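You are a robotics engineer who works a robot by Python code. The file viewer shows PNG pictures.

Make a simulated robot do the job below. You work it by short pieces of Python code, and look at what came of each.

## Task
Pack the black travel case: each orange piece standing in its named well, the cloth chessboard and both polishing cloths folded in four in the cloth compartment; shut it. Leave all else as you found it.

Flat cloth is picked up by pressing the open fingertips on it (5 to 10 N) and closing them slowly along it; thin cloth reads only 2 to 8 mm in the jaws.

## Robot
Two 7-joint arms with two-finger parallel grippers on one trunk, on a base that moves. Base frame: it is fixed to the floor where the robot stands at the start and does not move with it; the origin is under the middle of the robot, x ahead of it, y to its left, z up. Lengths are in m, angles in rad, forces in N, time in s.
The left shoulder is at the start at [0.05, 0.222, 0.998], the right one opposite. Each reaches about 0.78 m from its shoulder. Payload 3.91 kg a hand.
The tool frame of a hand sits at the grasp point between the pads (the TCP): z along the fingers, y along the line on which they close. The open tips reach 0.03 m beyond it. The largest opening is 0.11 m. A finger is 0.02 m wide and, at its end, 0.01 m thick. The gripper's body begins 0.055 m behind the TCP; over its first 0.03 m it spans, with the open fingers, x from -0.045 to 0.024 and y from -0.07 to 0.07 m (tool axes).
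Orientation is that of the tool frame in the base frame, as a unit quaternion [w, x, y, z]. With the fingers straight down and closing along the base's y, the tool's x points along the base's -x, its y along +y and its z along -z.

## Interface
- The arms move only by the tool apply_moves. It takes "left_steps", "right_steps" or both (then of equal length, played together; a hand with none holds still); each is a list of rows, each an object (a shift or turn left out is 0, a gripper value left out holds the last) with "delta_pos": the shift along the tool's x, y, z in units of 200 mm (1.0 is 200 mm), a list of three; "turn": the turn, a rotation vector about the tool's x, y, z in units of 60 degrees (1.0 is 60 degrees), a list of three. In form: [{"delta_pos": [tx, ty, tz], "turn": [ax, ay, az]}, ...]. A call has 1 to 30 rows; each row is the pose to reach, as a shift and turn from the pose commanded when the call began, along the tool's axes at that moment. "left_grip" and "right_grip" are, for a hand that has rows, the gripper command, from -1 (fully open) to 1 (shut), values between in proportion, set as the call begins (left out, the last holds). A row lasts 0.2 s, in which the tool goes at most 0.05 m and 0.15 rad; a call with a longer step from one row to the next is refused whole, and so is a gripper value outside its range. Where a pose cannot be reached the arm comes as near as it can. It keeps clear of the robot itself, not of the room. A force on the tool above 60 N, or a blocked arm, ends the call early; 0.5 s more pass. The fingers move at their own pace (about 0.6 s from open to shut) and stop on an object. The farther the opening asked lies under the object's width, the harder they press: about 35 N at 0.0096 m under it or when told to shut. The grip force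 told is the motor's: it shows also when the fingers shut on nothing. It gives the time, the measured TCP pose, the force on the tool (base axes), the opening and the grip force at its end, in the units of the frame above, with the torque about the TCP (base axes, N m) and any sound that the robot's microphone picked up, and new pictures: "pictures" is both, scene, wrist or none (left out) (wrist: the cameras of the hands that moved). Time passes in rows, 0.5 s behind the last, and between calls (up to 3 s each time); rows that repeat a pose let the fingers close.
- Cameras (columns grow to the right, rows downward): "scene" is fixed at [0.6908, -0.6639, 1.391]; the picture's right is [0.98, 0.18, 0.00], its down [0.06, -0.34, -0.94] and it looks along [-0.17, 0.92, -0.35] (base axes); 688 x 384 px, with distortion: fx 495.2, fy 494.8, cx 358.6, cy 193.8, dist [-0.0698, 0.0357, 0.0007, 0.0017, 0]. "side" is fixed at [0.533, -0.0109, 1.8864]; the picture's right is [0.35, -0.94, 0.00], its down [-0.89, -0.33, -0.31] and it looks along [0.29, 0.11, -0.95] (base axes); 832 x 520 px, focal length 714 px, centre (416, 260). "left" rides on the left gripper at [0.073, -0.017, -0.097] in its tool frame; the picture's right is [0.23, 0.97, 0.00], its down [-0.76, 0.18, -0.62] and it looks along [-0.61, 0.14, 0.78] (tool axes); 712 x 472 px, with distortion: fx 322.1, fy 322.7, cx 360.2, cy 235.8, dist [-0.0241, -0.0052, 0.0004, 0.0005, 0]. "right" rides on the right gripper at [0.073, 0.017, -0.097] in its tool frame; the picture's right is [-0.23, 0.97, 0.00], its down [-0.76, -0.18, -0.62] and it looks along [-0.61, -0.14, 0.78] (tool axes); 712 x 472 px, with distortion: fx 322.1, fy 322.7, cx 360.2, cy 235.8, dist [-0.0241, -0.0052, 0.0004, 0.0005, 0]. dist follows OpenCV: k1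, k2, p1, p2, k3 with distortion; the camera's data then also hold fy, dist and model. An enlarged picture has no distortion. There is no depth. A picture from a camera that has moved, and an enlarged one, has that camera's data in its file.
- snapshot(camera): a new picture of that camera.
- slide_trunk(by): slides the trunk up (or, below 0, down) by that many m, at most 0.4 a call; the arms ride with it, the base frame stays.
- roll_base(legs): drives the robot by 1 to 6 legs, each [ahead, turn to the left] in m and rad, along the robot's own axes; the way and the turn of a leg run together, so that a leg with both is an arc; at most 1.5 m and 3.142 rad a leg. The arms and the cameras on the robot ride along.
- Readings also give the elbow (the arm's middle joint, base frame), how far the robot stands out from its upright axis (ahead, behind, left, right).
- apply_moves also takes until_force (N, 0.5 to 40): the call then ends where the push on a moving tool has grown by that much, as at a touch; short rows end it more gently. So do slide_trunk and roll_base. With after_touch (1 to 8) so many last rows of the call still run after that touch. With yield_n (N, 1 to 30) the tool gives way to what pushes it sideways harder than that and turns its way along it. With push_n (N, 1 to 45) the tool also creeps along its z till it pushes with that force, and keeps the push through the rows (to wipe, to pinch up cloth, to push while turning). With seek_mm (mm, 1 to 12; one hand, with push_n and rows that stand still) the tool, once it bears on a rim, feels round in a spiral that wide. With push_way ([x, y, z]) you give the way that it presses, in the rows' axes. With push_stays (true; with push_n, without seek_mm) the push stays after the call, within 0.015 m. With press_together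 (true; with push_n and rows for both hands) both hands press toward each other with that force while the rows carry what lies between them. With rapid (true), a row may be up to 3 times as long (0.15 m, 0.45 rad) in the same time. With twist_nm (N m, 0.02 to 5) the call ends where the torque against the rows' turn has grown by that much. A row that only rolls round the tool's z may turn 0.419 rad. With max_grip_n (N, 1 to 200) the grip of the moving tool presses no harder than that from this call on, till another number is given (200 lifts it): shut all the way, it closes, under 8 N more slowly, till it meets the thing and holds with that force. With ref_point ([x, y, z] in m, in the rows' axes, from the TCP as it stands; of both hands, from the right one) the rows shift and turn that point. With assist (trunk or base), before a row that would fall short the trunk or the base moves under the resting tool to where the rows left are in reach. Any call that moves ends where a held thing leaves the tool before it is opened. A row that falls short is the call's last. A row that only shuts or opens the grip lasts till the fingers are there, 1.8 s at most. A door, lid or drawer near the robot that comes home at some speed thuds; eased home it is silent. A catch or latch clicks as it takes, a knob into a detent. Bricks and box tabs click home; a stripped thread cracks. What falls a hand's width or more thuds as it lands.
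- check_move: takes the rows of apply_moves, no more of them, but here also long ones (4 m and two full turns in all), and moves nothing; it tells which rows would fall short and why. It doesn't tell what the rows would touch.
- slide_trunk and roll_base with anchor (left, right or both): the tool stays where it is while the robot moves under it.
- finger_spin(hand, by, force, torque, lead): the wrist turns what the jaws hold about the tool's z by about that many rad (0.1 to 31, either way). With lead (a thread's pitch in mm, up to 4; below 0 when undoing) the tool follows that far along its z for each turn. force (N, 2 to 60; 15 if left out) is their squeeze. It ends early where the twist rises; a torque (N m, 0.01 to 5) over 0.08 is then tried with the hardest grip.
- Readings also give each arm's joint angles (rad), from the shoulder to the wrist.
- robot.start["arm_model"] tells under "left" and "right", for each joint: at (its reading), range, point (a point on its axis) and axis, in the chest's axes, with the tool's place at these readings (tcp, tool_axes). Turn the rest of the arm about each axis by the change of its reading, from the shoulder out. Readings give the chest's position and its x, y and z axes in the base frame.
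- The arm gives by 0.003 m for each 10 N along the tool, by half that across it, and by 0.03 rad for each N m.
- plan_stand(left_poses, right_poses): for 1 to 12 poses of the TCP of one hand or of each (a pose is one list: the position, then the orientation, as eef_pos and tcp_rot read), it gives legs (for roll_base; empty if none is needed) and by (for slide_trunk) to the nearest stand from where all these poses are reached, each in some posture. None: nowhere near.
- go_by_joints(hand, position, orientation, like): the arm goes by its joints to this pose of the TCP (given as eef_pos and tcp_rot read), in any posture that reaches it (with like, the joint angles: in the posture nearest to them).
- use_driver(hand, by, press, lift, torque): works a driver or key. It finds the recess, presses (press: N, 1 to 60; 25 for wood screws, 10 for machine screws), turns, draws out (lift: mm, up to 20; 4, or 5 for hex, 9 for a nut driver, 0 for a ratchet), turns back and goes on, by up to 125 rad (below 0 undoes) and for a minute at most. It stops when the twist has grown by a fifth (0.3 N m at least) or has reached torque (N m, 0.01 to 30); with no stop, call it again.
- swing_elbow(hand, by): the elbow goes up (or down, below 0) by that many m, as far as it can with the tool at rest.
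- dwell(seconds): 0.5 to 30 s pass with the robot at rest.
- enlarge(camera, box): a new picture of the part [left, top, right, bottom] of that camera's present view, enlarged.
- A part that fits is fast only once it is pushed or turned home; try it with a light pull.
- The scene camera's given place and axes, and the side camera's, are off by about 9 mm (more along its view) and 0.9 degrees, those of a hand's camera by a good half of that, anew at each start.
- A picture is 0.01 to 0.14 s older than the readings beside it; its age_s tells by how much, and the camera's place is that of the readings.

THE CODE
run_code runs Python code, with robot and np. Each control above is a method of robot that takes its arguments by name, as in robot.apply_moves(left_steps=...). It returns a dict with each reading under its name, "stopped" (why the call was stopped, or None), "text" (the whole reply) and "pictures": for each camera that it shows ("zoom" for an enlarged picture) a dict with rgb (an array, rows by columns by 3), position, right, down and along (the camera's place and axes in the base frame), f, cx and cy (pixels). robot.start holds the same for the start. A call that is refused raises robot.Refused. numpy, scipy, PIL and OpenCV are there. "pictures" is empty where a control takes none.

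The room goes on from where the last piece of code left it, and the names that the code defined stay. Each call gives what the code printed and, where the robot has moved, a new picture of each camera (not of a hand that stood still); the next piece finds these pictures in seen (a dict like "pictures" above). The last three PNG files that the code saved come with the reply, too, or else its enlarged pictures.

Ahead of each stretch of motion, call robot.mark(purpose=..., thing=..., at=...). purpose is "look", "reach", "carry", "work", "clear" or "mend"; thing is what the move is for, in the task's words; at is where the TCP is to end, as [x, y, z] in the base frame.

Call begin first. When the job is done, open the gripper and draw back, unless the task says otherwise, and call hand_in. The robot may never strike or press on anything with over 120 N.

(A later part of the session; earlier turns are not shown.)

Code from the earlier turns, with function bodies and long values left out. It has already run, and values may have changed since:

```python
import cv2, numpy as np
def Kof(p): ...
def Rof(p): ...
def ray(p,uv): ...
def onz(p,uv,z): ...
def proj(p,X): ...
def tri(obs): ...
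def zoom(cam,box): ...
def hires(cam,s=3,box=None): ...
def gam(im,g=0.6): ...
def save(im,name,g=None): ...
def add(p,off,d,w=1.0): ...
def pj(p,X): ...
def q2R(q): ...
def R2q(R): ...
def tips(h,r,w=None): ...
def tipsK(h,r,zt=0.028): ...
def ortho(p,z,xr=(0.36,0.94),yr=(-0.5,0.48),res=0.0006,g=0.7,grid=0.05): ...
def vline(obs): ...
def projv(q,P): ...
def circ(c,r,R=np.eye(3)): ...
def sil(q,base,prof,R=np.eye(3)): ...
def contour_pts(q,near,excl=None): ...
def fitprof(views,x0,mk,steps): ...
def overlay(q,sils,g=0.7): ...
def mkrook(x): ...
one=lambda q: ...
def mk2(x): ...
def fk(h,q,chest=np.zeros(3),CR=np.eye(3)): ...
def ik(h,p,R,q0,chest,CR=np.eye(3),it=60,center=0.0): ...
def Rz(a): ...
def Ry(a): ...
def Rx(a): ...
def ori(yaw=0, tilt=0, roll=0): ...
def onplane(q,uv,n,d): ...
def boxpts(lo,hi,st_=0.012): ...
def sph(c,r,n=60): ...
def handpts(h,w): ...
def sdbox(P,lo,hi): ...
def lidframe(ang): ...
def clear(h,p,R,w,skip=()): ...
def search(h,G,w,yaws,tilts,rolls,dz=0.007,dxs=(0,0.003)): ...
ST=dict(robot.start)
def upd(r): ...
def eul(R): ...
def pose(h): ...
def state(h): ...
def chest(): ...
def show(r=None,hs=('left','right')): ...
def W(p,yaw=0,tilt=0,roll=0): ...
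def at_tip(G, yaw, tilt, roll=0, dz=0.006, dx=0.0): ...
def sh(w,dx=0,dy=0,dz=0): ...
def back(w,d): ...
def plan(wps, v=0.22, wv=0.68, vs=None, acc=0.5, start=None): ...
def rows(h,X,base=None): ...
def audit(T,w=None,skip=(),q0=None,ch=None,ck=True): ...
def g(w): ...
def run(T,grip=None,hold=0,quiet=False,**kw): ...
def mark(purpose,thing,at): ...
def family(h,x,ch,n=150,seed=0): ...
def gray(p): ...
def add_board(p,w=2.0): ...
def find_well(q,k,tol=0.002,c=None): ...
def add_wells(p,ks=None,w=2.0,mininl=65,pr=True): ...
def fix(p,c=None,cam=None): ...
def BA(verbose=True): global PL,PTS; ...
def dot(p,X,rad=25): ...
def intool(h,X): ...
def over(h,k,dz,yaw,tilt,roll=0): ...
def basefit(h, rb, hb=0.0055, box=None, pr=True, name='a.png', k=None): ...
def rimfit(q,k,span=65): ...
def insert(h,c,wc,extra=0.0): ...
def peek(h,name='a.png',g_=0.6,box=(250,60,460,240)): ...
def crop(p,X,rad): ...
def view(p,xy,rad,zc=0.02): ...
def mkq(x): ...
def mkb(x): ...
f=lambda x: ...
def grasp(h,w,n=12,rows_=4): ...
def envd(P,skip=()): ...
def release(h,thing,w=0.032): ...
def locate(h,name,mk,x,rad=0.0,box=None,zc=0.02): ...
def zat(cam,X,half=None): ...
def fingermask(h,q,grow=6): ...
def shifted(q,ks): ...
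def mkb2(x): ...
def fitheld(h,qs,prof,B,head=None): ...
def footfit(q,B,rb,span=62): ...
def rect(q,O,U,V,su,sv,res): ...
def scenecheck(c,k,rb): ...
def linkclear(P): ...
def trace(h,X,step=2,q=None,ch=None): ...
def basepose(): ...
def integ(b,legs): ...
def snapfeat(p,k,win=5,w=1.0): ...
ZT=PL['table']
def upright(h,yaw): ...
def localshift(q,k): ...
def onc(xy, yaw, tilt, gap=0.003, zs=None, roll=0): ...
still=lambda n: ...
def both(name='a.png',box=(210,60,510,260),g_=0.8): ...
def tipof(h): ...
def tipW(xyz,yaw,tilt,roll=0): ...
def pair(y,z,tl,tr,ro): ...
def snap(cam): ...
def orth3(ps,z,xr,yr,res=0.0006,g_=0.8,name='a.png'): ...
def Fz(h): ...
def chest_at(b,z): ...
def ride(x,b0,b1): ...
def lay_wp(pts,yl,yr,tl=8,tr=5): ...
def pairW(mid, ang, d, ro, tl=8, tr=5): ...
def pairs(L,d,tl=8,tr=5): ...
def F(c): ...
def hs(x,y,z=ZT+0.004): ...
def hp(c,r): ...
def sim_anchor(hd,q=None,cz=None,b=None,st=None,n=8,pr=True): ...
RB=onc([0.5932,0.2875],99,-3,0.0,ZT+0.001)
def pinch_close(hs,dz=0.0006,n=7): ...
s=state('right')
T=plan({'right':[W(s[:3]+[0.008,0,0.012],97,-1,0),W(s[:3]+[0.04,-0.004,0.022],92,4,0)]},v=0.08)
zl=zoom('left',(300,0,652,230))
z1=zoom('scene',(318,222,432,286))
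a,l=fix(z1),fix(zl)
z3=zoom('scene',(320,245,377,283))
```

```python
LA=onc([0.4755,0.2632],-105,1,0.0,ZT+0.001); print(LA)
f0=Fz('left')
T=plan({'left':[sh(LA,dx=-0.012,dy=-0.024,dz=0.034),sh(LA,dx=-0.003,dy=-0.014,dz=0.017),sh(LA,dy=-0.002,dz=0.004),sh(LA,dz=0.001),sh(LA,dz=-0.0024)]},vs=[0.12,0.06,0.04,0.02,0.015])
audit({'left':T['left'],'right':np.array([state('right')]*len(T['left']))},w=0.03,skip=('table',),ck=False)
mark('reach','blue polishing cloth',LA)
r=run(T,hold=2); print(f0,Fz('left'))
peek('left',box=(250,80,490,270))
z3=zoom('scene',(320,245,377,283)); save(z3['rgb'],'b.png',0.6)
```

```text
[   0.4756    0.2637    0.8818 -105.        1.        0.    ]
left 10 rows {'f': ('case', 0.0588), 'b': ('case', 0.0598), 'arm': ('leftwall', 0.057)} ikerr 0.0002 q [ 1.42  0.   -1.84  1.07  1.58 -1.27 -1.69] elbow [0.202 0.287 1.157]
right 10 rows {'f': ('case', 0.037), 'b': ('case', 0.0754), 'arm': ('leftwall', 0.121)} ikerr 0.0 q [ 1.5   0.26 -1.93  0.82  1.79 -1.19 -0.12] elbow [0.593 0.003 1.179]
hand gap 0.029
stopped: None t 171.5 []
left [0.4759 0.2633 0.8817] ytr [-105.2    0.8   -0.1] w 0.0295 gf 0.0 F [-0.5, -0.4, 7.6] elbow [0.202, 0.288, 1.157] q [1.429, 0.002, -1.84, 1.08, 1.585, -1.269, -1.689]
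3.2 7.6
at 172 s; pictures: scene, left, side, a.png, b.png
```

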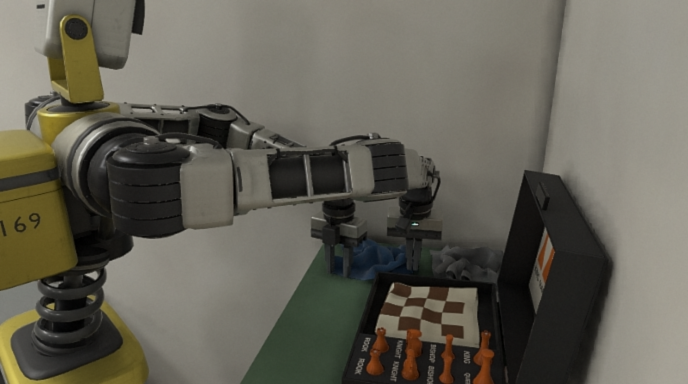

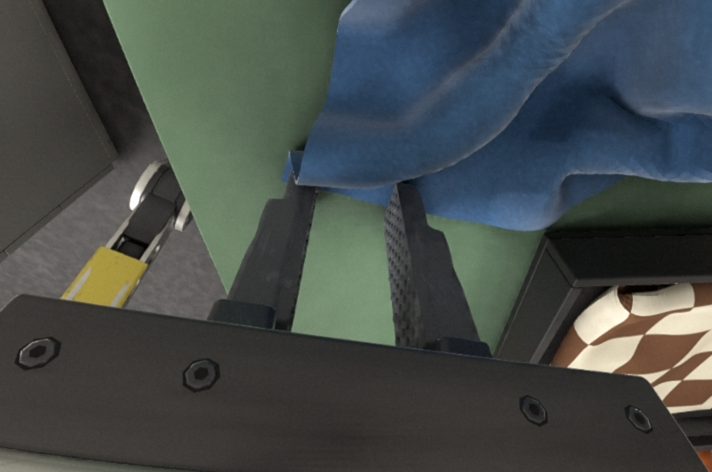

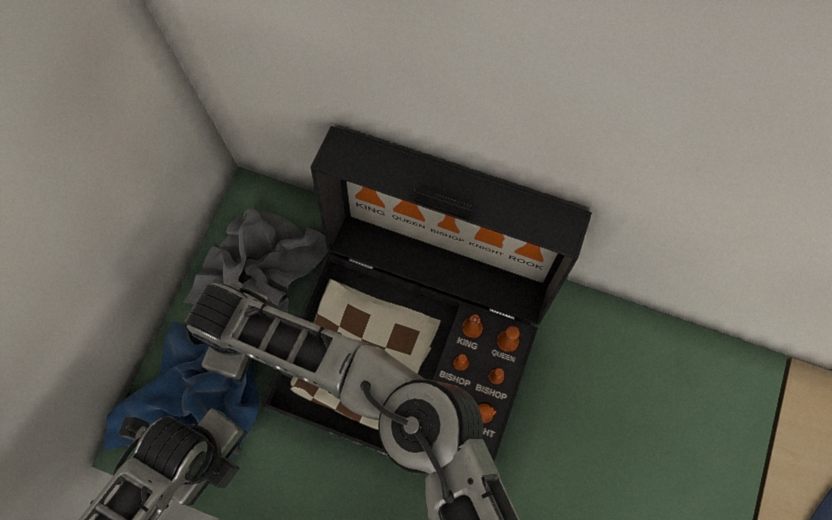

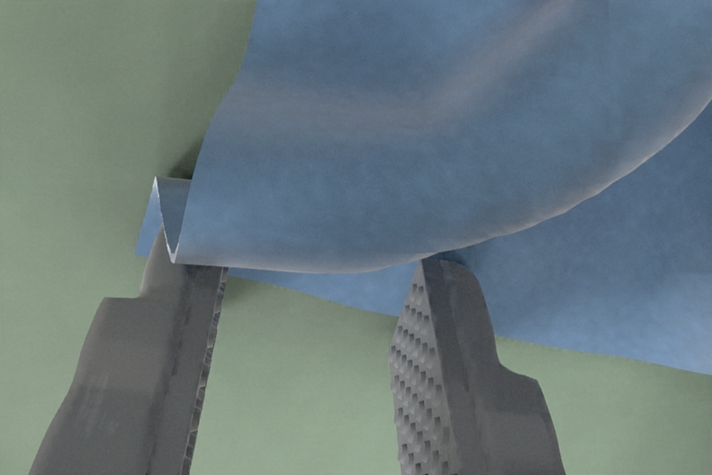

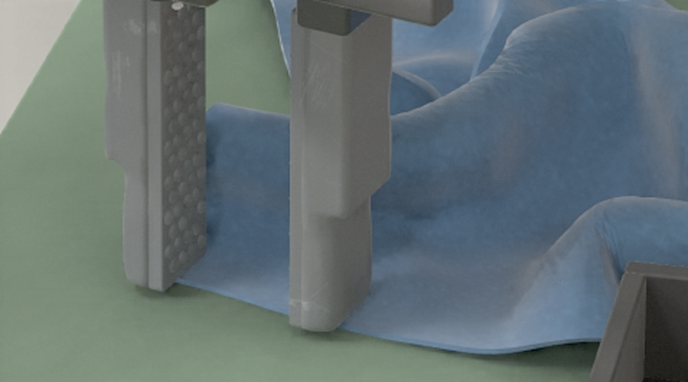

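```python
mark('work','blue polishing cloth',LA)
r=pinch_close(('left',),0.0006,6)
z3=zoom('scene',(320,245,377,283)); save(z3['rgb'],'b.png',0.6)
```

```text
stopped: None t 173.7 []
left [0.4762 0.264  0.8818] ytr [-105.2    0.8    0.3] w 0.0022 gf 21.3 F [-0.6, 0.1, 8.1] elbow [0.202, 0.288, 1.157] q [1.428, 0.003, -1.836, 1.08, 1.583, -1.269, -1.691]
at 174 s; pictures: scene, left, side, b.png
```

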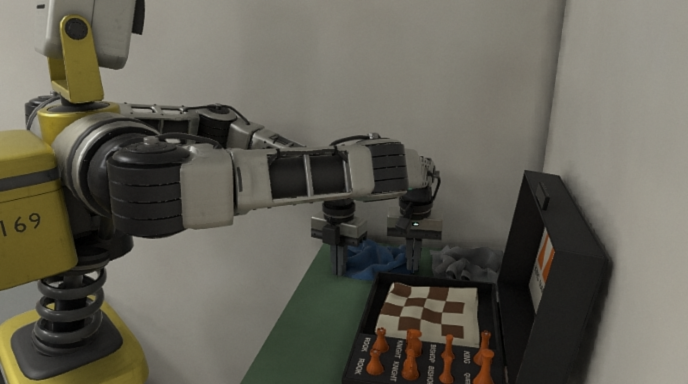

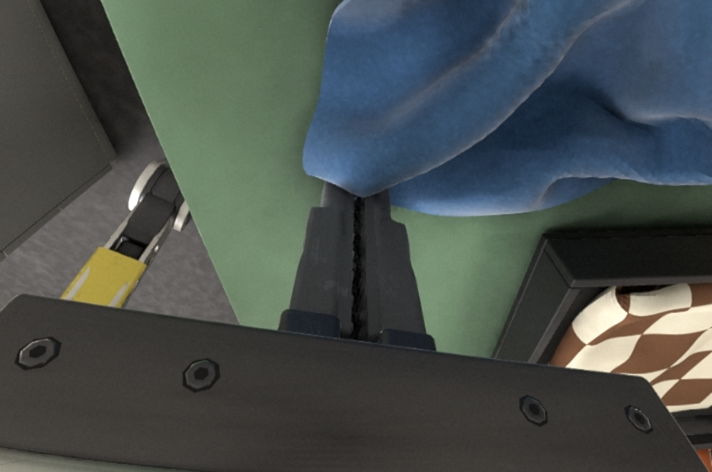

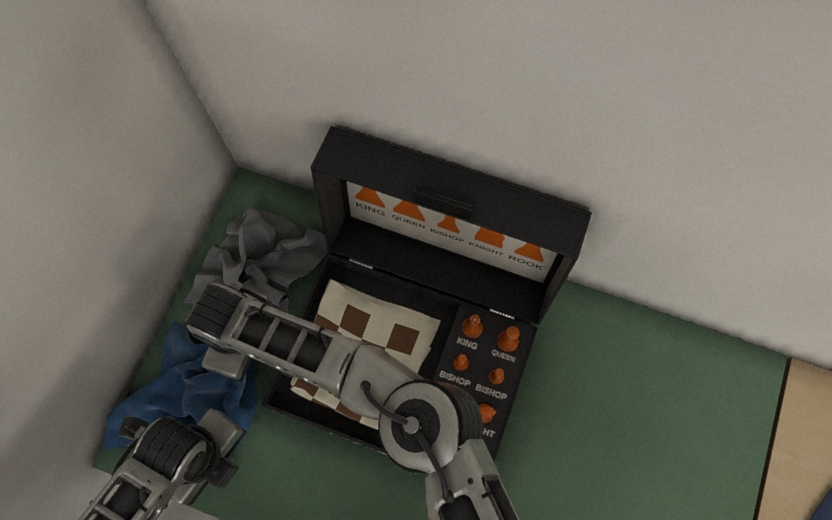

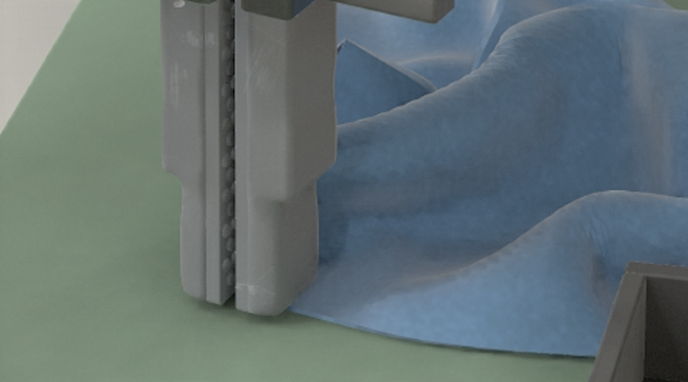

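```python
def pairB(mid,ang,d,tilt=0,dz=0):
    # ang: direction from left tip to right tip; both close along that line; left camera on the cloth side
    u=np.array([np.cos(np.radians(ang)),np.sin(np.radians(ang)),0])
    return tipW(np.array(mid)-u*d/2+[0,0,dz/2],ang-90,-tilt,0),tipW(np.array(mid)+u*d/2-[0,0,dz/2],ang+90,tilt,0)
def pairsB(L):
    P=[pairB(*l) for l in L]; return {'left':[p[0] for p in P],'right':[p[1] for p in P]}
print(tipof('left'),tipof('right'))
T=plan(pairsB([([0.553,0.285,0.93],4,0.162,2),([0.545,0.285,1.04],0,0.164,3),([0.535,0.245,1.14],-5,0.164,3),([0.53,0.20,1.205],-9,0.164,3)]),v=0.2,vs=[0.12,0.16,0.18,0.18])
audit(T,w=0.003,skip=('table',))
trace('left',T['left'],3); trace('right',T['right'],3)
```

```text
[0.4762 0.2637 0.8578] [0.6335 0.287  0.8776]
left 15 rows {'f': ('case', 0.0728), 'b': ('leftwall', 0.062), 'arm': ('leftwall', 0.066)} ikerr 0.0002 q [ 2.04  0.03 -1.49  1.22  1.94 -1.82 -1.43] elbow [0.177 0.269 1.342]
right 15 rows {'f': ('case', 0.0377), 'b': ('case', 0.0781), 'arm': ('leftwall', 0.113)} ikerr 0.0001 q [ 2.16  0.56 -1.8   1.29  2.01 -1.75  0.26] elbow [ 0.62  -0.103  1.346]
hand gap 0.028
check: every row is in reach
[   0.48    0.27    0.89 -102.97    0.51    0.24] [ 1.44  0.01 -1.83  1.09  1.58 -1.27 -1.65] el [0.2   0.289 1.16 ] 0.0 ('leftwall', 0.082) ('case', 0.0665)
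[  0.47   0.28   0.94 -86.58  -1.75   0.01] [ 1.55  0.05 -1.8   1.17  1.61 -1.36 -1.34] el [0.193 0.299 1.194] 0.0 ('leftwall', 0.072) ('leftwall', 0.0671)
[  0.47   0.28   1.03 -88.23  -2.84   0.  ] [ 1.7   0.09 -1.73  1.24  1.69 -1.49 -1.36] el [0.181 0.305 1.239] 0.0 ('leftwall', 0.066) ('leftwall', 0.0629)
[  0.46   0.27   1.12 -92.44  -3.     0.  ] [ 1.85  0.11 -1.63  1.26  1.79 -1.63 -1.42] el [0.172 0.3   1.284] 0.0 ('leftwall', 0.071) ('leftwall', 0.0725)
[  0.45   0.23   1.2  -97.19  -3.     0.  ] [ 1.99  0.07 -1.53  1.24  1.9  -1.77 -1.43] el [0.174 0.28  1.327] 0.0 ('leftwall', 0.091) ('leftwall', 0.1123)
[  0.45   0.21   1.23 -99.    -3.     0.  ] [ 2.04  0.03 -1.49  1.22  1.94 -1.82 -1.43] el [0.177 0.269 1.342] 0.0001 ('leftwall', 0.102) ('leftwall', 0.1314)
[ 0.63  0.29  0.9  92.64  3.22 -0.06] [ 1.51  0.26 -1.93  0.83  1.79 -1.2  -0.13] el [0.593 0.003 1.179] 0.0 ('leftwall', 0.12) ('case', 0.0781)
[ 0.63  0.29  0.94 93.98  2.04 -0.  ] [ 1.58  0.25 -1.92  0.83  1.82 -1.29 -0.15] el [0.593 0.005 1.2  ] 0.0 ('leftwall', 0.113) ('leftwall', 0.1071)
[ 0.63  0.29  1.02 91.77  2.72  0.  ] [ 1.73  0.3  -1.88  0.93  1.85 -1.4  -0.07] el [ 0.601 -0.008  1.243] 0.0 ('leftwall', 0.118) ('leftwall', 0.1111)
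[ 0.62  0.27  1.12 87.56  3.    0.  ] [ 1.9   0.37 -1.85  1.05  1.91 -1.54  0.06] el [ 0.607 -0.032  1.292] 0.0 ('leftwall', 0.14) ('leftwall', 0.1327)
[ 0.61  0.21  1.2  82.81  3.    0.  ] [ 2.09  0.51 -1.81  1.23  1.98 -1.69  0.21] el [ 0.618 -0.082  1.334] 0.0 ('leftwall', 0.195) ('leftwall', 0.1866)
[ 0.61  0.19  1.23 81.    3.    0.  ] [ 2.16  0.56 -1.8   1.29  2.01 -1.75  0.26] el [ 0.62  -0.103  1.346] 0.0001 ('back', 0.21) ('leftwall', 0.2106)
at 174 s; pictures: scene, side
```

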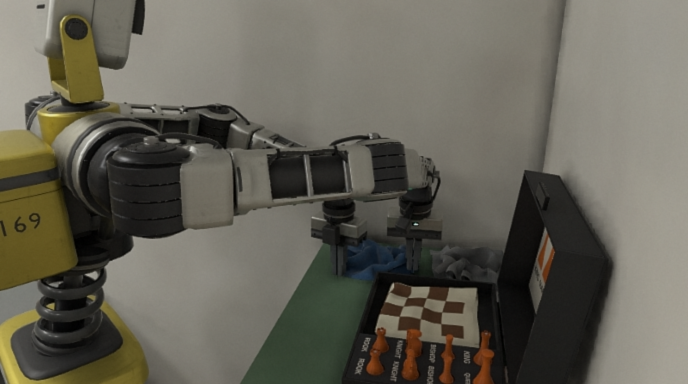

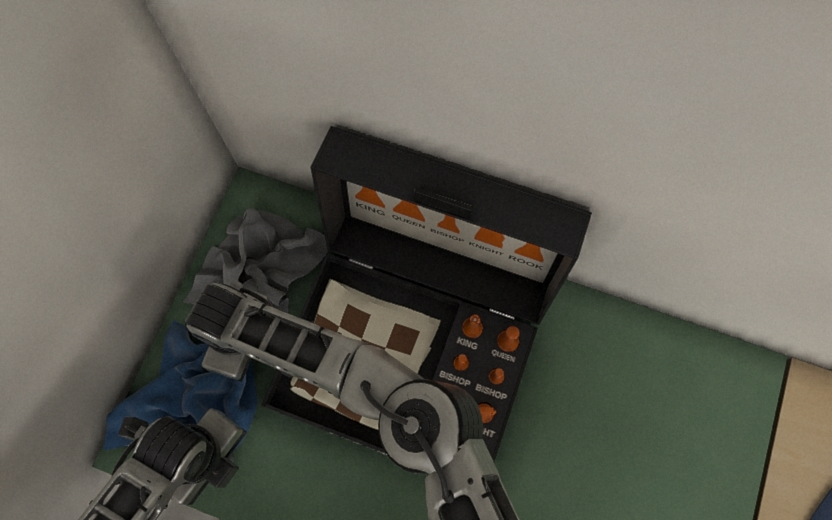

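```python
mark('carry','blue polishing cloth',T['right'][-1])
r=run(T)
z=zoom('scene',(250,90,490,280)); save(z['rgb'],'a.png',0.7)
```

```text
stopped: None t 177.2 []
left [0.4504 0.2112 1.2262] ytr [-98.7  -3.1  -0.4] w 0.0022 gf 21.2 F [-0.6, 0.2, 0.8] elbow [0.179, 0.269, 1.344] q [2.039, 0.03, -1.503, 1.223, 1.941, -1.81, -1.426]
right [0.6123 0.1851 1.2286] ytr [80.7  2.9  0.2] w 0.0019 gf 21.4 F [-1.0, -0.5, 0.8] elbow [0.622, -0.105, 1.348] q [2.154, 0.569, -1.803, 1.304, 2.007, -1.738, 0.262]
at 177 s; pictures: scene, right, left, side, a.png
```

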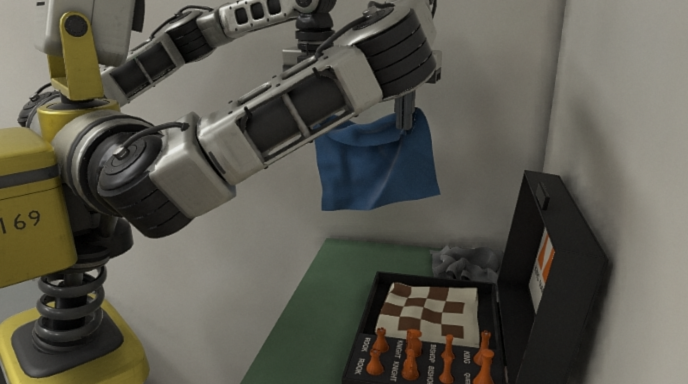

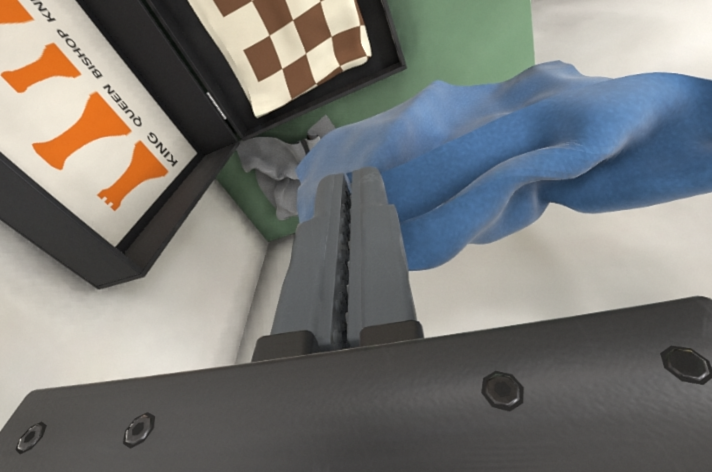

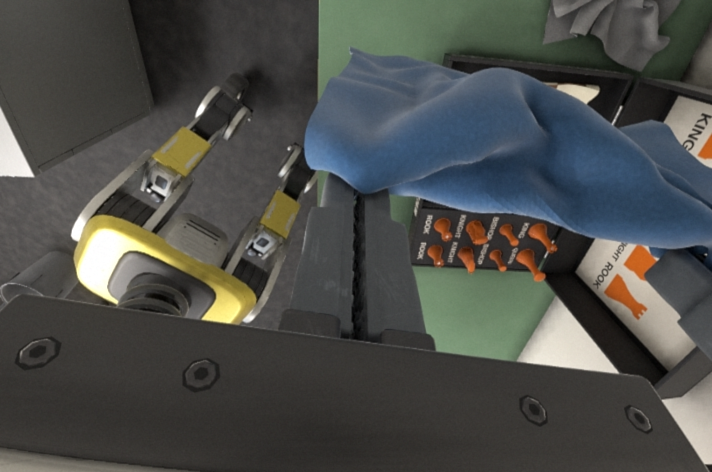

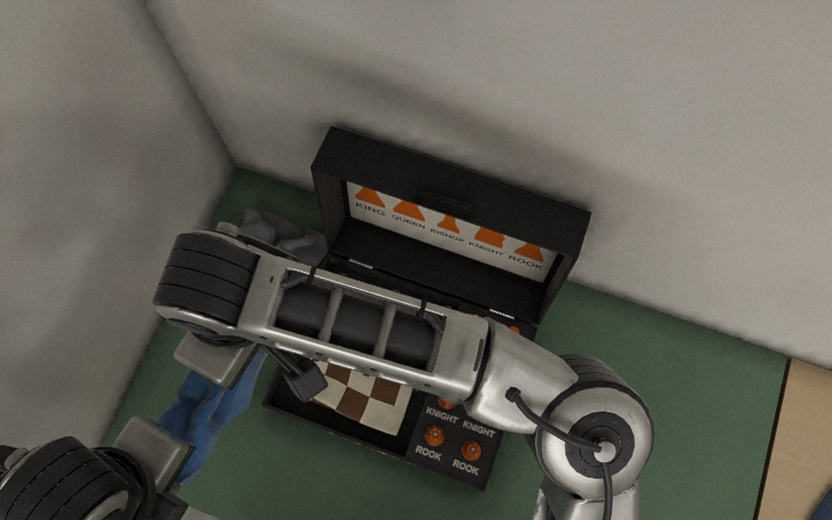

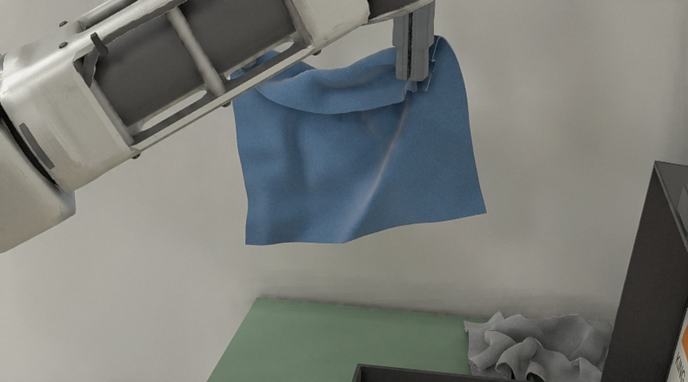

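```python
z4=zoom('scene',(375,95,445,150)); save(z4['rgb'],'a.png',0.6)
z5=zoom('left',(560,100,712,330)); save(z5['rgb'],'b.png',0.6)
z6=zoom('right',(270,130,450,290)); save(z6['rgb'],'c.png',0.6)
z['cam']='scene'; zf=fix(z); L=F('left')
print('C',tri([(zf,(246,245)),(L,(351,47))]))
tl,tr=tipof('left'),tipof('right'); u=(tr-tl); u[2]=0; u/=np.linalg.norm(u); n=np.cross([0,0,1.],u)
for uv in [(246,245),(486,212),(340,243),(440,36),(428,92),(340,114)]: print(uv,onplane(zf,uv,n,n@tr+0.025).round(3))
print(tl,tr)
```

```text
C (array([0.4432, 0.2493, 1.0016]), [0.0008, 0.0008])
(246, 245) [0.445 0.239 1.006]
(486, 212) [0.684 0.2   1.076]
(340, 243) [0.545 0.223 1.024]
(440, 36) [0.633 0.208 1.233]
(428, 92) [0.625 0.21  1.182]
(340, 114) [0.543 0.223 1.153]
[0.4504 0.2125 1.2022] [0.6124 0.1863 1.2046]
at 179 s; pictures: a.png, b.png, c.png
```

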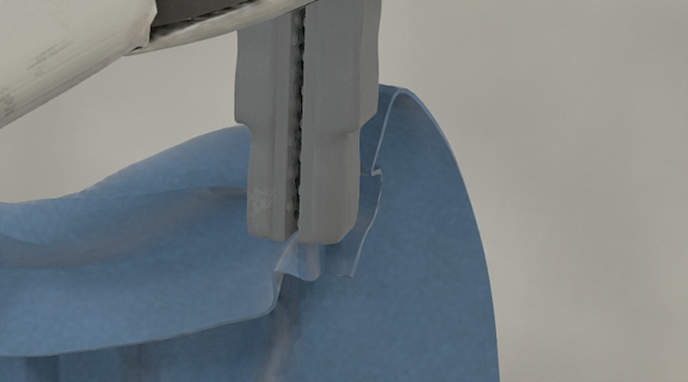

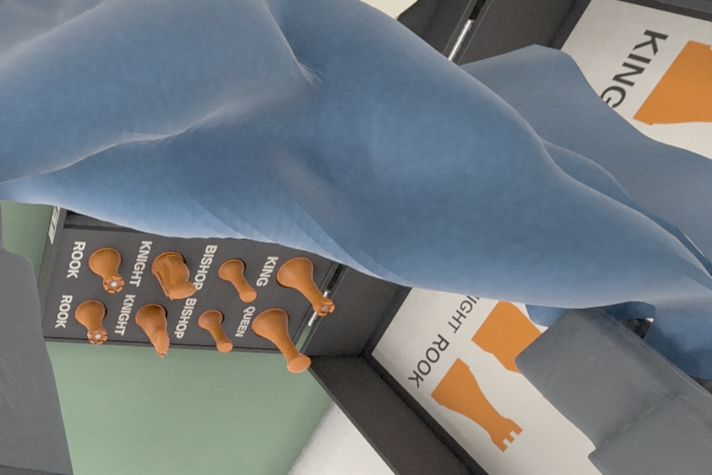

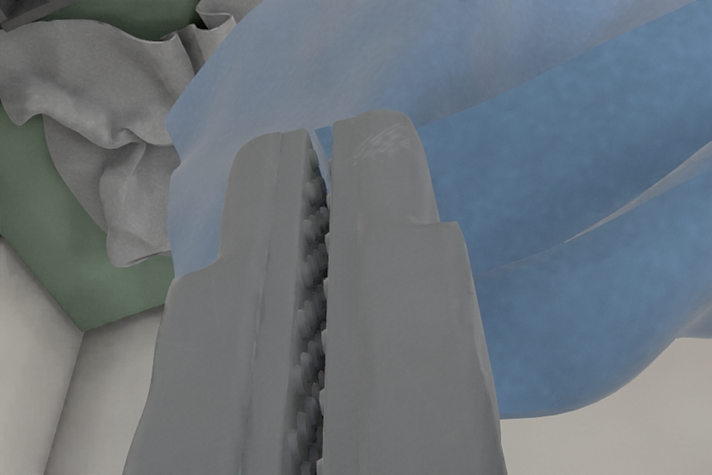

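```python
b0=basepose(); b1=np.r_[b0[:2],-0.30]
print({h:ride(state(h),b0,b1).round(3) for h in('left','right')})
# swept room of both arms
for a_ in np.linspace(b0[2],-0.3,7):
    bb=np.r_[b0[:2],a_]; c,CR=chest_at(bb,chest()[0][2])
    print(round(a_,2),[(linkclear(fk(h,np.array(ST[h+'_joint angles']),c,CR)[2]),clear(h,ride(state(h),b0,bb)[:3],ori(*ride(state(h),b0,bb)[3:]),0.003)) for h in('left','right')])
```

```text
{'left': array([   0.561,   -0.277,    1.226, -170.228,   -3.057,   -0.396]), 'right': array([ 0.588, -0.439,  1.229,  9.195,  2.908,  0.237])}
0.95 [(('leftwall', 0.102), {'f': ('leftwall', 0.2163), 'b': ('leftwall', 0.132)}), (('back', 0.208), {'f': ('lid', 0.2184), 'b': ('leftwall', 0.2113)})]
0.74 [(('leftwall', 0.112), {'f': ('leftwall', 0.2789), 'b': ('leftwall', 0.1979)}), (('back', 0.194), {'f': ('lid', 0.1699), 'b': ('back', 0.1695)})]
0.53 [(('leftwall', 0.139), {'f': ('lid', 0.2686), 'b': ('lid', 0.2634)}), (('back', 0.166), {'f': ('lid', 0.1431), 'b': ('back', 0.1417)})]
0.32 [(('leftwall', 0.18), {'f': ('lid', 0.2409), 'b': ('lid', 0.2449)}), (('back', 0.161), {'f': ('lid', 0.1428), 'b': ('back', 0.1394)})]
0.12 [(('leftwall', 0.235), {'f': ('lid', 0.2318), 'b': ('back', 0.2319)}), (('back', 0.178), {'f': ('back', 0.1961), 'b': ('back', 0.1627)})]
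-0.09 [(('leftwall', 0.274), {'f': ('lid', 0.2625), 'b': ('back', 0.2297)}), (('back', 0.217), {'f': ('back', 0.2364), 'b': ('back', 0.2068)})]
-0.3 [(('leftwall', 0.294), {'f': ('lid', 0.3209), 'b': ('back', 0.2473)}), (('back', 0.276), {'f': ('back', 0.2982), 'b': ('back', 0.2672)})]
at 179 s; pictures: none, as the robot has not moved
```

```python
b1=np.r_[b0[:2],-0.18]; st={h:ride(state(h),b0,b1) for h in('left','right')}; print(st)
def two(l,r,tilt=0,yaw=0): return tipW(l,yaw-180,-tilt,0),tipW(r,yaw,tilt,0)
def twos(L):
    P=[two(*l) for l in L]; return {'left':[p[0] for p in P],'right':[p[1] for p in P]}
WL=twos([([0.64,-0.195,1.14],[0.655,-0.356,1.115],8,4),([0.692,-0.19,1.075],[0.694,-0.35,1.03],12,0),([0.685,-0.19,1.045],[0.687,-0.35,1.0],12,0),
         ([0.60,-0.19,0.955],[0.605,-0.352,0.92],9,0),([0.535,-0.19,0.895],[0.56,-0.353,0.878],3,0),([0.497,-0.19,0.866],[0.54,-0.352,0.866],0,0)])
T=plan(WL,vs=[0.18,0.14,0.09,0.1,0.1,0.07],start=st)
audit(T,w=0.003,skip=('table',),ch=chest_at(b1,chest()[0][2]),ck=False)
print(np.linalg.norm(T['left'][:,:3]-T['right'][:,:3],axis=1).round(3))
mark('carry','blue polishing cloth',st['right'])
r=upd(robot.roll_base(legs=[[0,b1[2]-b0[2]]])); show(r,('left','right')); print(basepose())
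```

```text
{'left': array([   0.5784,   -0.2288,    1.2262, -163.3526,   -3.0572,   -0.3965]), 'right': array([ 0.6242, -0.3862,  1.2286, 16.0709,  2.9078,  0.2372])}
left 23 rows {'f': ('case', 0.0905), 'b': ('case', 0.0848), 'arm': ('rook1', 0.171)} ikerr 0.0001 q [ 1.46  0.17 -1.89  1.79  1.38 -1.27 -1.3 ] elbow [0.55  0.08  1.169]
right 23 rows {'f': ('shorts', 0.0936), 'b': ('shorts', 0.0846), 'arm': ('table', 0.184)} ikerr 0.0002 q [ 1.69  0.66 -2.17  1.84  1.52 -1.04  0.99] elbow [ 0.386 -0.548  1.226]
hand gap 0.035
[0.163 0.163 0.163 0.164 0.164 0.165 0.166 0.166 0.166 0.166 0.166 0.166 0.166 0.166 0.166 0.166 0.166 0.166 0.166 0.166 0.166 0.167 0.168]
stopped: None t 182.5 []
left [ 0.5789 -0.2288  1.2259] ytr [-163.4   -3.    -0.4] w 0.0022 gf 20.9 F [-2.2, -0.6, 1.3] elbow [0.515, 0.041, 1.343] q [2.039, 0.031, -1.503, 1.223, 1.939, -1.81, -1.424]
right [ 0.6246 -0.3864  1.228 ] ytr [15.9  3.1  0.1] w 0.0019 gf 21.2 F [-2.7, 0.2, 0.9] elbow [0.367, -0.52, 1.347] q [2.152, 0.572, -1.801, 1.306, 2.005, -1.735, 0.267]
[ 0.1665 -0.1102 -0.1802]
at 183 s; pictures: scene, right, left, side
```

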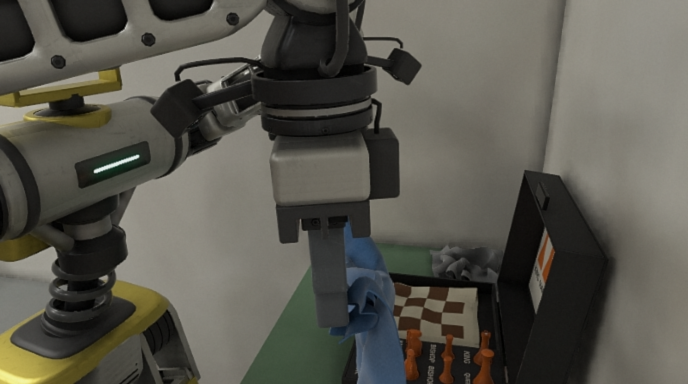

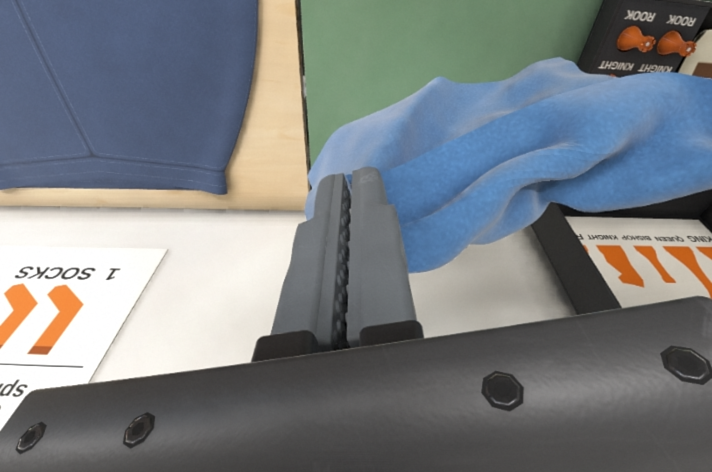

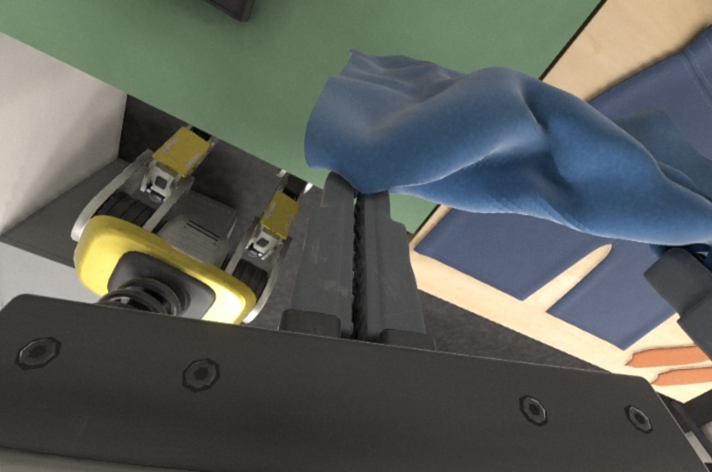

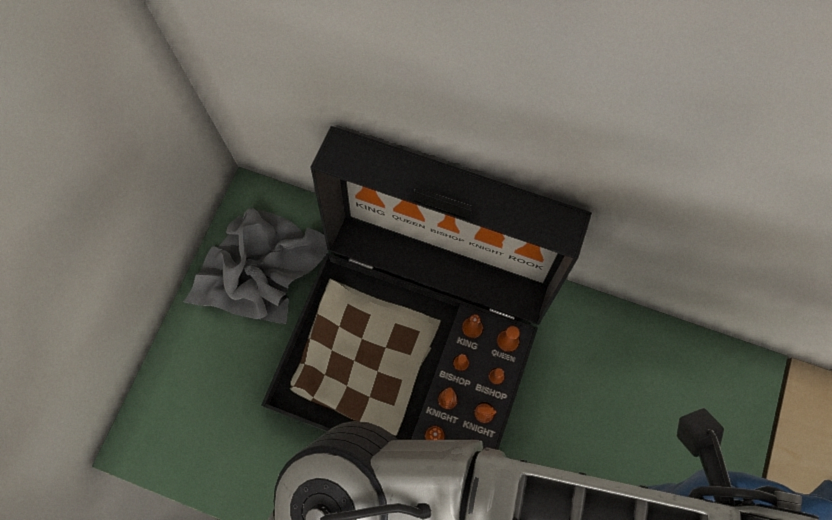

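```python
z=zoom('scene',(290,250,430,350)); save(z['rgb'],'a.png',0.7)
T=plan(WL,vs=[0.18,0.14,0.09,0.1,0.1,0.07]); audit(T,w=0.003,skip=('table',))
mark('work','blue polishing cloth',T['right'][-1])
r=run(T)
```

```text
left 23 rows {'f': ('case', 0.0905), 'b': ('case', 0.0848), 'arm': ('rook1', 0.171)} ikerr 0.0001 q [ 1.46  0.18 -1.89  1.79  1.38 -1.27 -1.3 ] elbow [0.55  0.08  1.169]
right 23 rows {'f': ('shorts', 0.0936), 'b': ('shorts', 0.0846), 'arm': ('table', 0.184)} ikerr 0.0002 q [ 1.69  0.66 -2.16  1.84  1.52 -1.04  0.99] elbow [ 0.387 -0.548  1.226]
hand gap 0.035
check: every row is in reach
stopped: None t 189.2 []
left [ 0.4965 -0.1904  0.8904] ytr [179.8  -0.3  -0. ] w 0.0021 gf 21.3 F [-1.5, 0.1, 3.4] elbow [0.55, 0.079, 1.169] q [1.457, 0.175, -1.887, 1.791, 1.377, -1.272, -1.3]
right [ 0.5396 -0.352   0.8902] ytr [ 0.1 -0.2  0.1] w 0.0019 gf 20.6 F [-1.9, 0.5, 1.4] elbow [0.385, -0.55, 1.223] q [1.676, 0.665, -2.149, 1.84, 1.518, -1.056, 0.981]
at 189 s; pictures: scene, right, left, side, a.png
```

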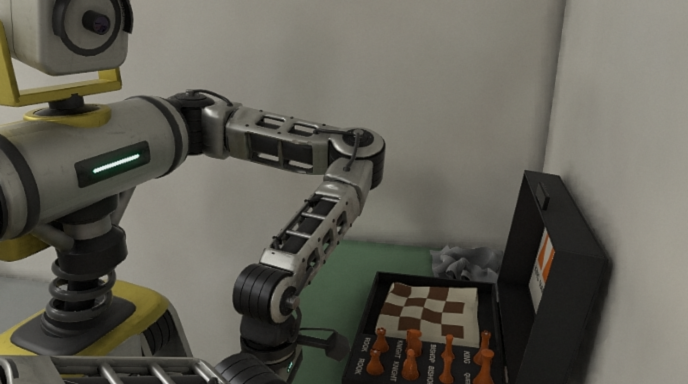

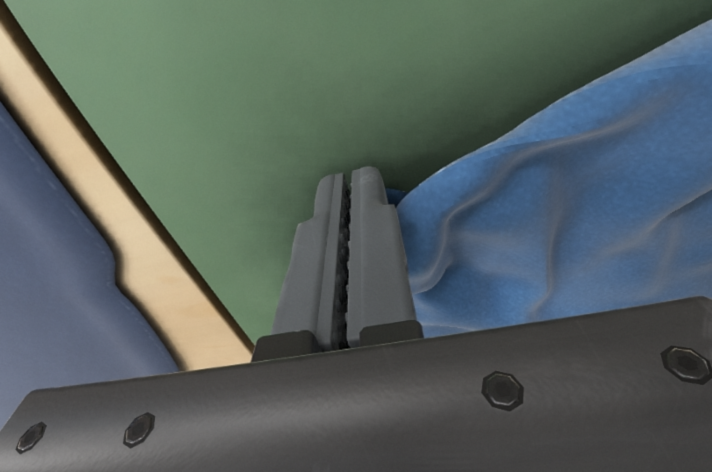

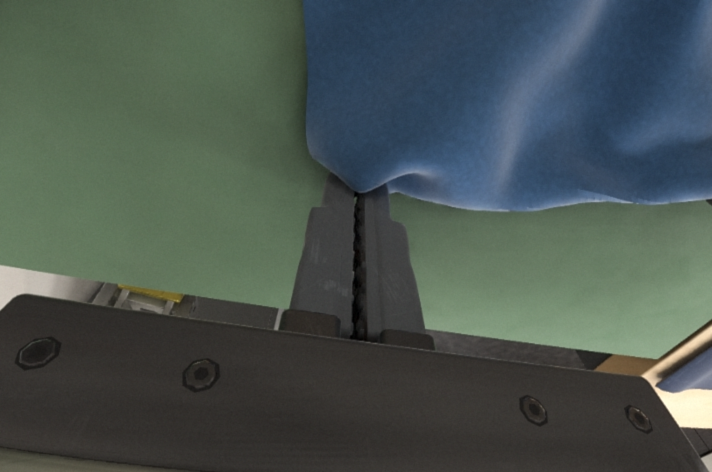

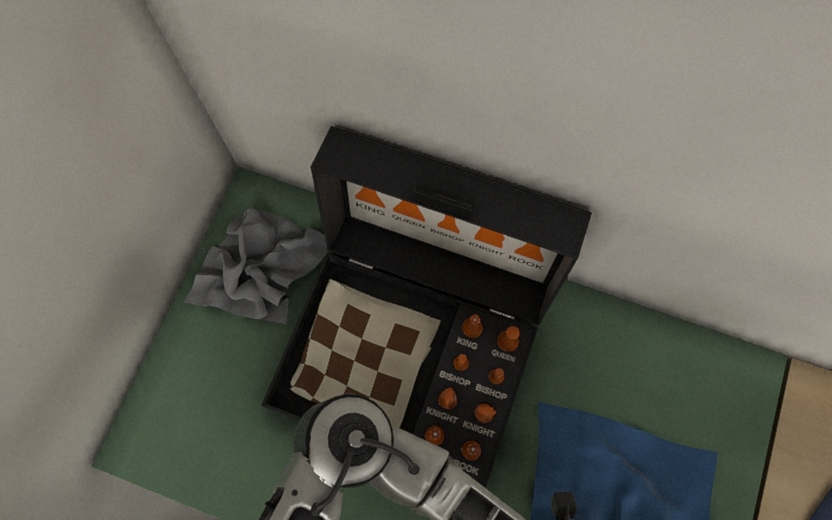

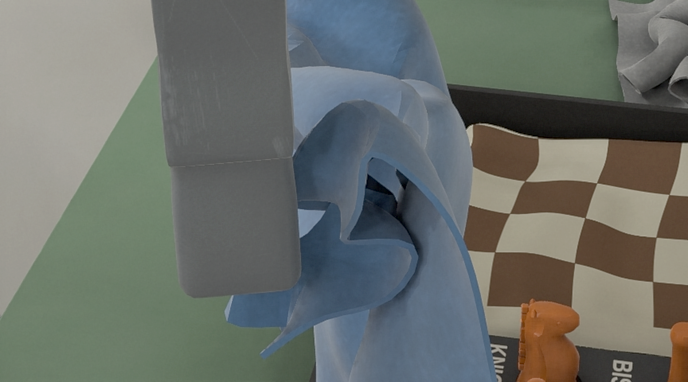

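```python
S=F('side')
for uv in [(538,403),(717,451),(534,520),(709,520)]: print(uv,onz(S,uv,ZT+0.001).round(3))
Rr=F('right'); L=F('left')
for uv in [(385,189),(405,193),(398,206),(450,165),(550,105),(712,18)]: print('R',uv,onz(Rr,uv,ZT+0.001).round(3),onz(Rr,uv,ZT+0.012).round(3))
for uv in [(303,0),(308,150),(395,192),(500,210),(712,200)]: print('L',uv,onz(L,uv,ZT+0.001).round(3),onz(L,uv,ZT+0.012).round(3))
z6=zoom('right',(290,130,480,300)); z7=zoom('left',(270,110,460,240))
save(np.hstack([z6['rgb'],z7['rgb']]),'a.png',0.55)
z8=zoom('side',(500,370,760,520)); save(z8['rgb'],'b.png',0.6)
```

```text
(538, 403) [ 0.705 -0.125  0.852]
(717, 451) [ 0.729 -0.38   0.852]
(534, 520) [ 0.552 -0.167  0.852]
(709, 520) [ 0.635 -0.39   0.852]
R (385, 189) [ 0.546 -0.34   0.852] [ 0.54  -0.339  0.863]
R (405, 193) [ 0.55  -0.332  0.852] [ 0.544 -0.332  0.863]
R (398, 206) [ 0.556 -0.336  0.852] [ 0.549 -0.336  0.863]
R (450, 165) [ 0.542 -0.311  0.852] [ 0.536 -0.314  0.863]
R (550, 105) [ 0.526 -0.273  0.852] [ 0.521 -0.279  0.863]
R (712, 18) [ 0.508 -0.222  0.852] [ 0.505 -0.232  0.863]
L (303, 0) [ 0.557 -0.16   0.852] [ 0.558 -0.161  0.863]
L (308, 150) [ 0.507 -0.168  0.852] [ 0.512 -0.169  0.863]
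L (395, 192) [ 0.496 -0.209  0.852] [ 0.502 -0.206  0.863]
L (500, 210) [ 0.498 -0.26   0.852] [ 0.503 -0.253  0.863]
L (712, 200) [ 0.526 -0.359  0.852] [ 0.53  -0.343  0.863]
at 189 s; pictures: a.png, b.png
```

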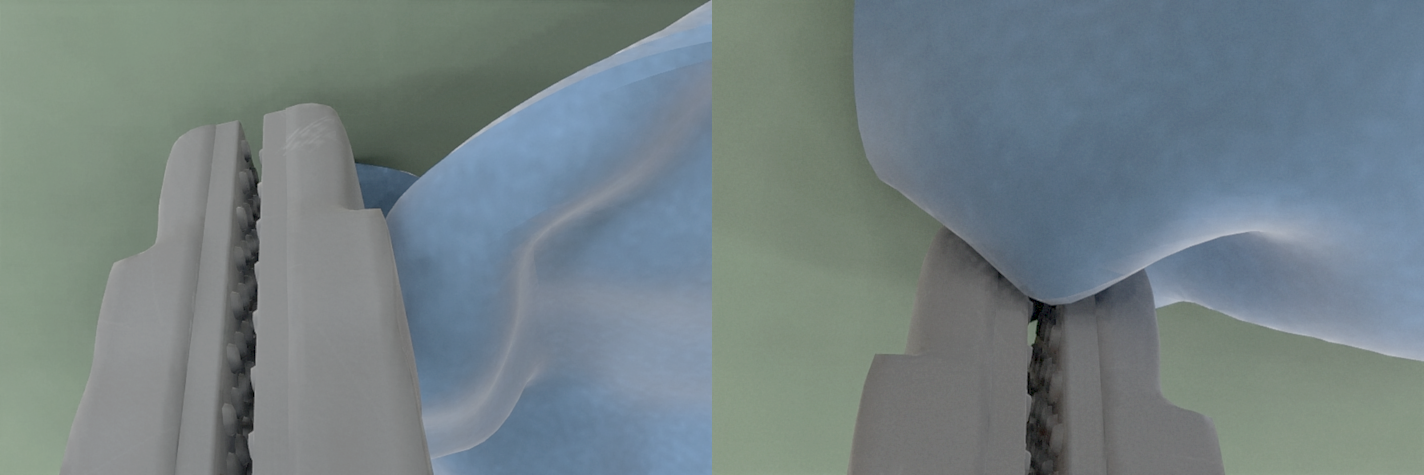

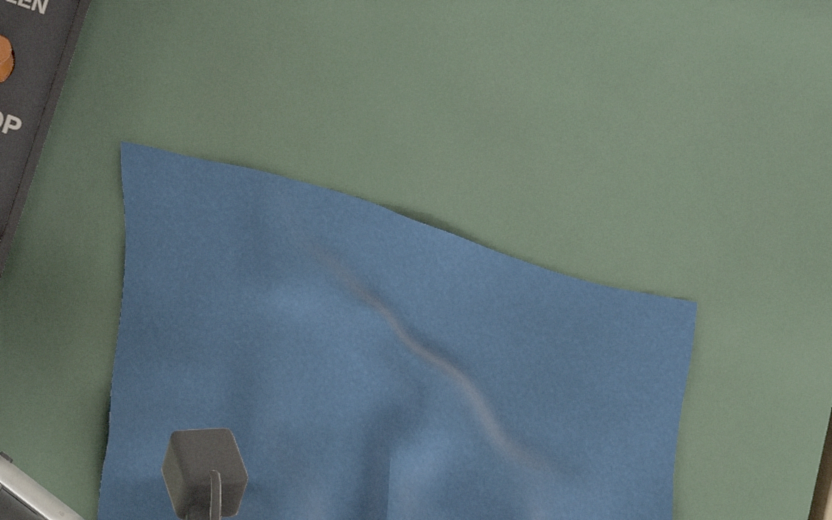

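```python
sl,sr=state('left'),state('right'); sl[3]-=360 if sl[3]>0 else 0
wp={'left':[sh(sl,dx=-0.012,dz=0.015),W([0.51,-0.175,0.955],-150,0,0),W([0.572,-0.17,0.955],-98,4,0)],
    'right':[sh(sr,dx=-0.014,dz=0.015),W([0.55,-0.365,0.955],32,0,0),W([0.598,-0.375,0.955],88,4,0)]}
T=plan(wp,v=0.2,vs=[0.08,0.2,0.2]); audit(T,w=0.04,skip=('table',))
mark('reach','blue polishing cloth',T['right'][-1])
r=run({h:np.array([state(h)]) for h in('left','right')},grip={'left':0.036,'right':0.036},max_grip_n=200,quiet=True)
r=run(T)
orth3([dict(seen[c],cam=c) for c in('left','right','side')],ZT+0.001,(0.43,0.78),(-0.44,-0.09),0.0007,0.6)
```

```text
left 15 rows {'f': ('case', 0.0818), 'b': ('case', 0.0952), 'arm': ('rook1', 0.179)} ikerr 0.0002 q [ 1.53  0.34 -1.73  1.71  1.51 -1.34 -0.15] elbow [0.552 0.127 1.192]
right 15 rows {'f': ('shorts', 0.0773), 'b': ('shorts', 0.0911), 'arm': ('table', 0.192)} ikerr 0.0002 q [ 1.73  0.69 -2.01  1.64  1.73 -1.18 -0.83] elbow [ 0.38  -0.553  1.238]
hand gap 0.036
check: every row is in reach
stopped: None t 193.4 []
left [ 0.5735 -0.1701  0.9539] ytr [-98.2   4.1  -0.4] w 0.0362 gf 0.0 F [-2.0, -0.7, 2.9] elbow [0.552, 0.127, 1.191] q [1.52, 0.339, -1.721, 1.703, 1.518, -1.342, -0.162]
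right [ 0.5973 -0.3746  0.955 ] ytr [87.6  4.1 -0.4] w 0.0358 gf 0.0 F [-1.7, 0.0, -0.5] elbow [0.379, -0.554, 1.238] q [1.73, 0.695, -2.004, 1.646, 1.724, -1.182, -0.82]
at 193 s; pictures: scene, right, left, side, a.png
```

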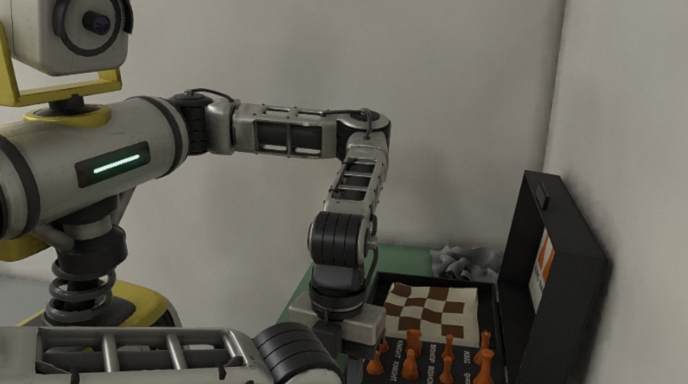

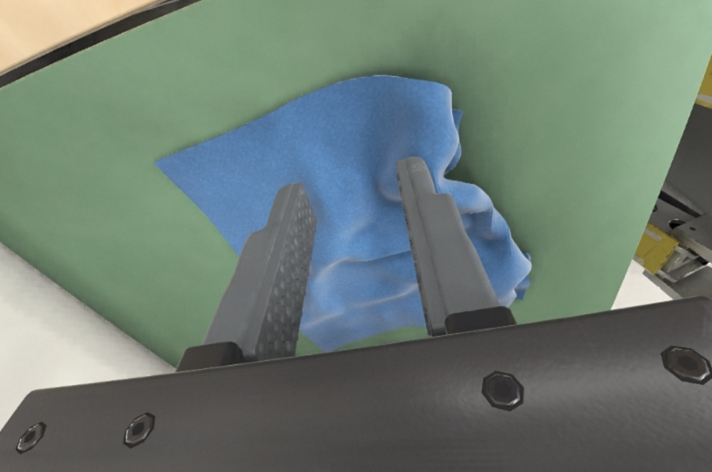

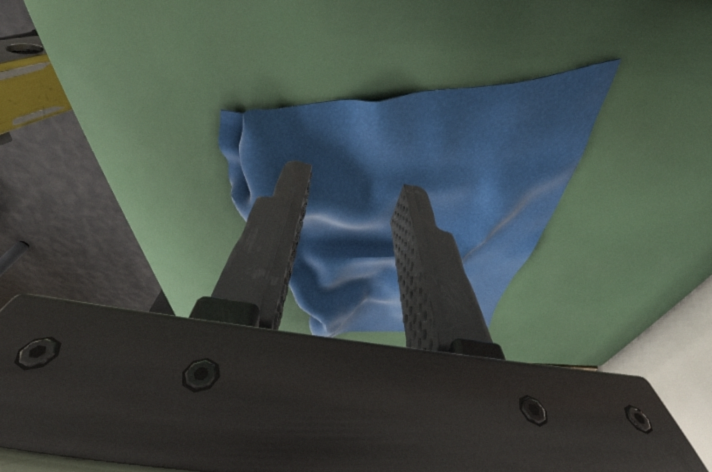

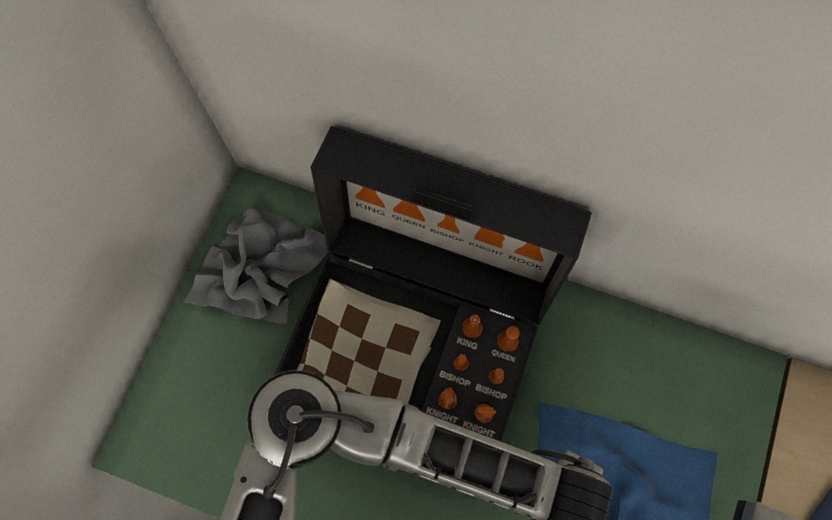

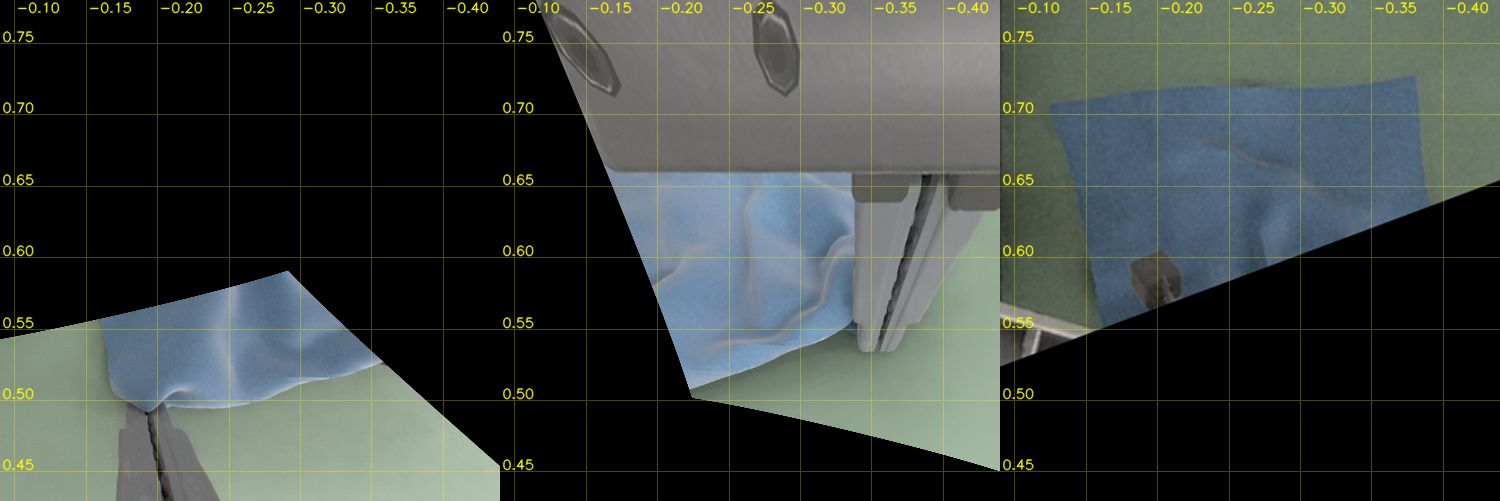

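```python
orth3([dict(seen[c],cam=c) for c in('left','right','side')],ZT+0.001,(0.43,0.78),(-0.44,-0.09),0.0007,0.6)
zr=zoom('right',(140,40,560,320)); save(zr['rgb'],'b.png',0.8)
zl=zoom('left',(200,30,640,350)); save(zl['rgb'],'c.png',0.6)
```

```text
at 193 s; pictures: a.png, b.png, c.png
```

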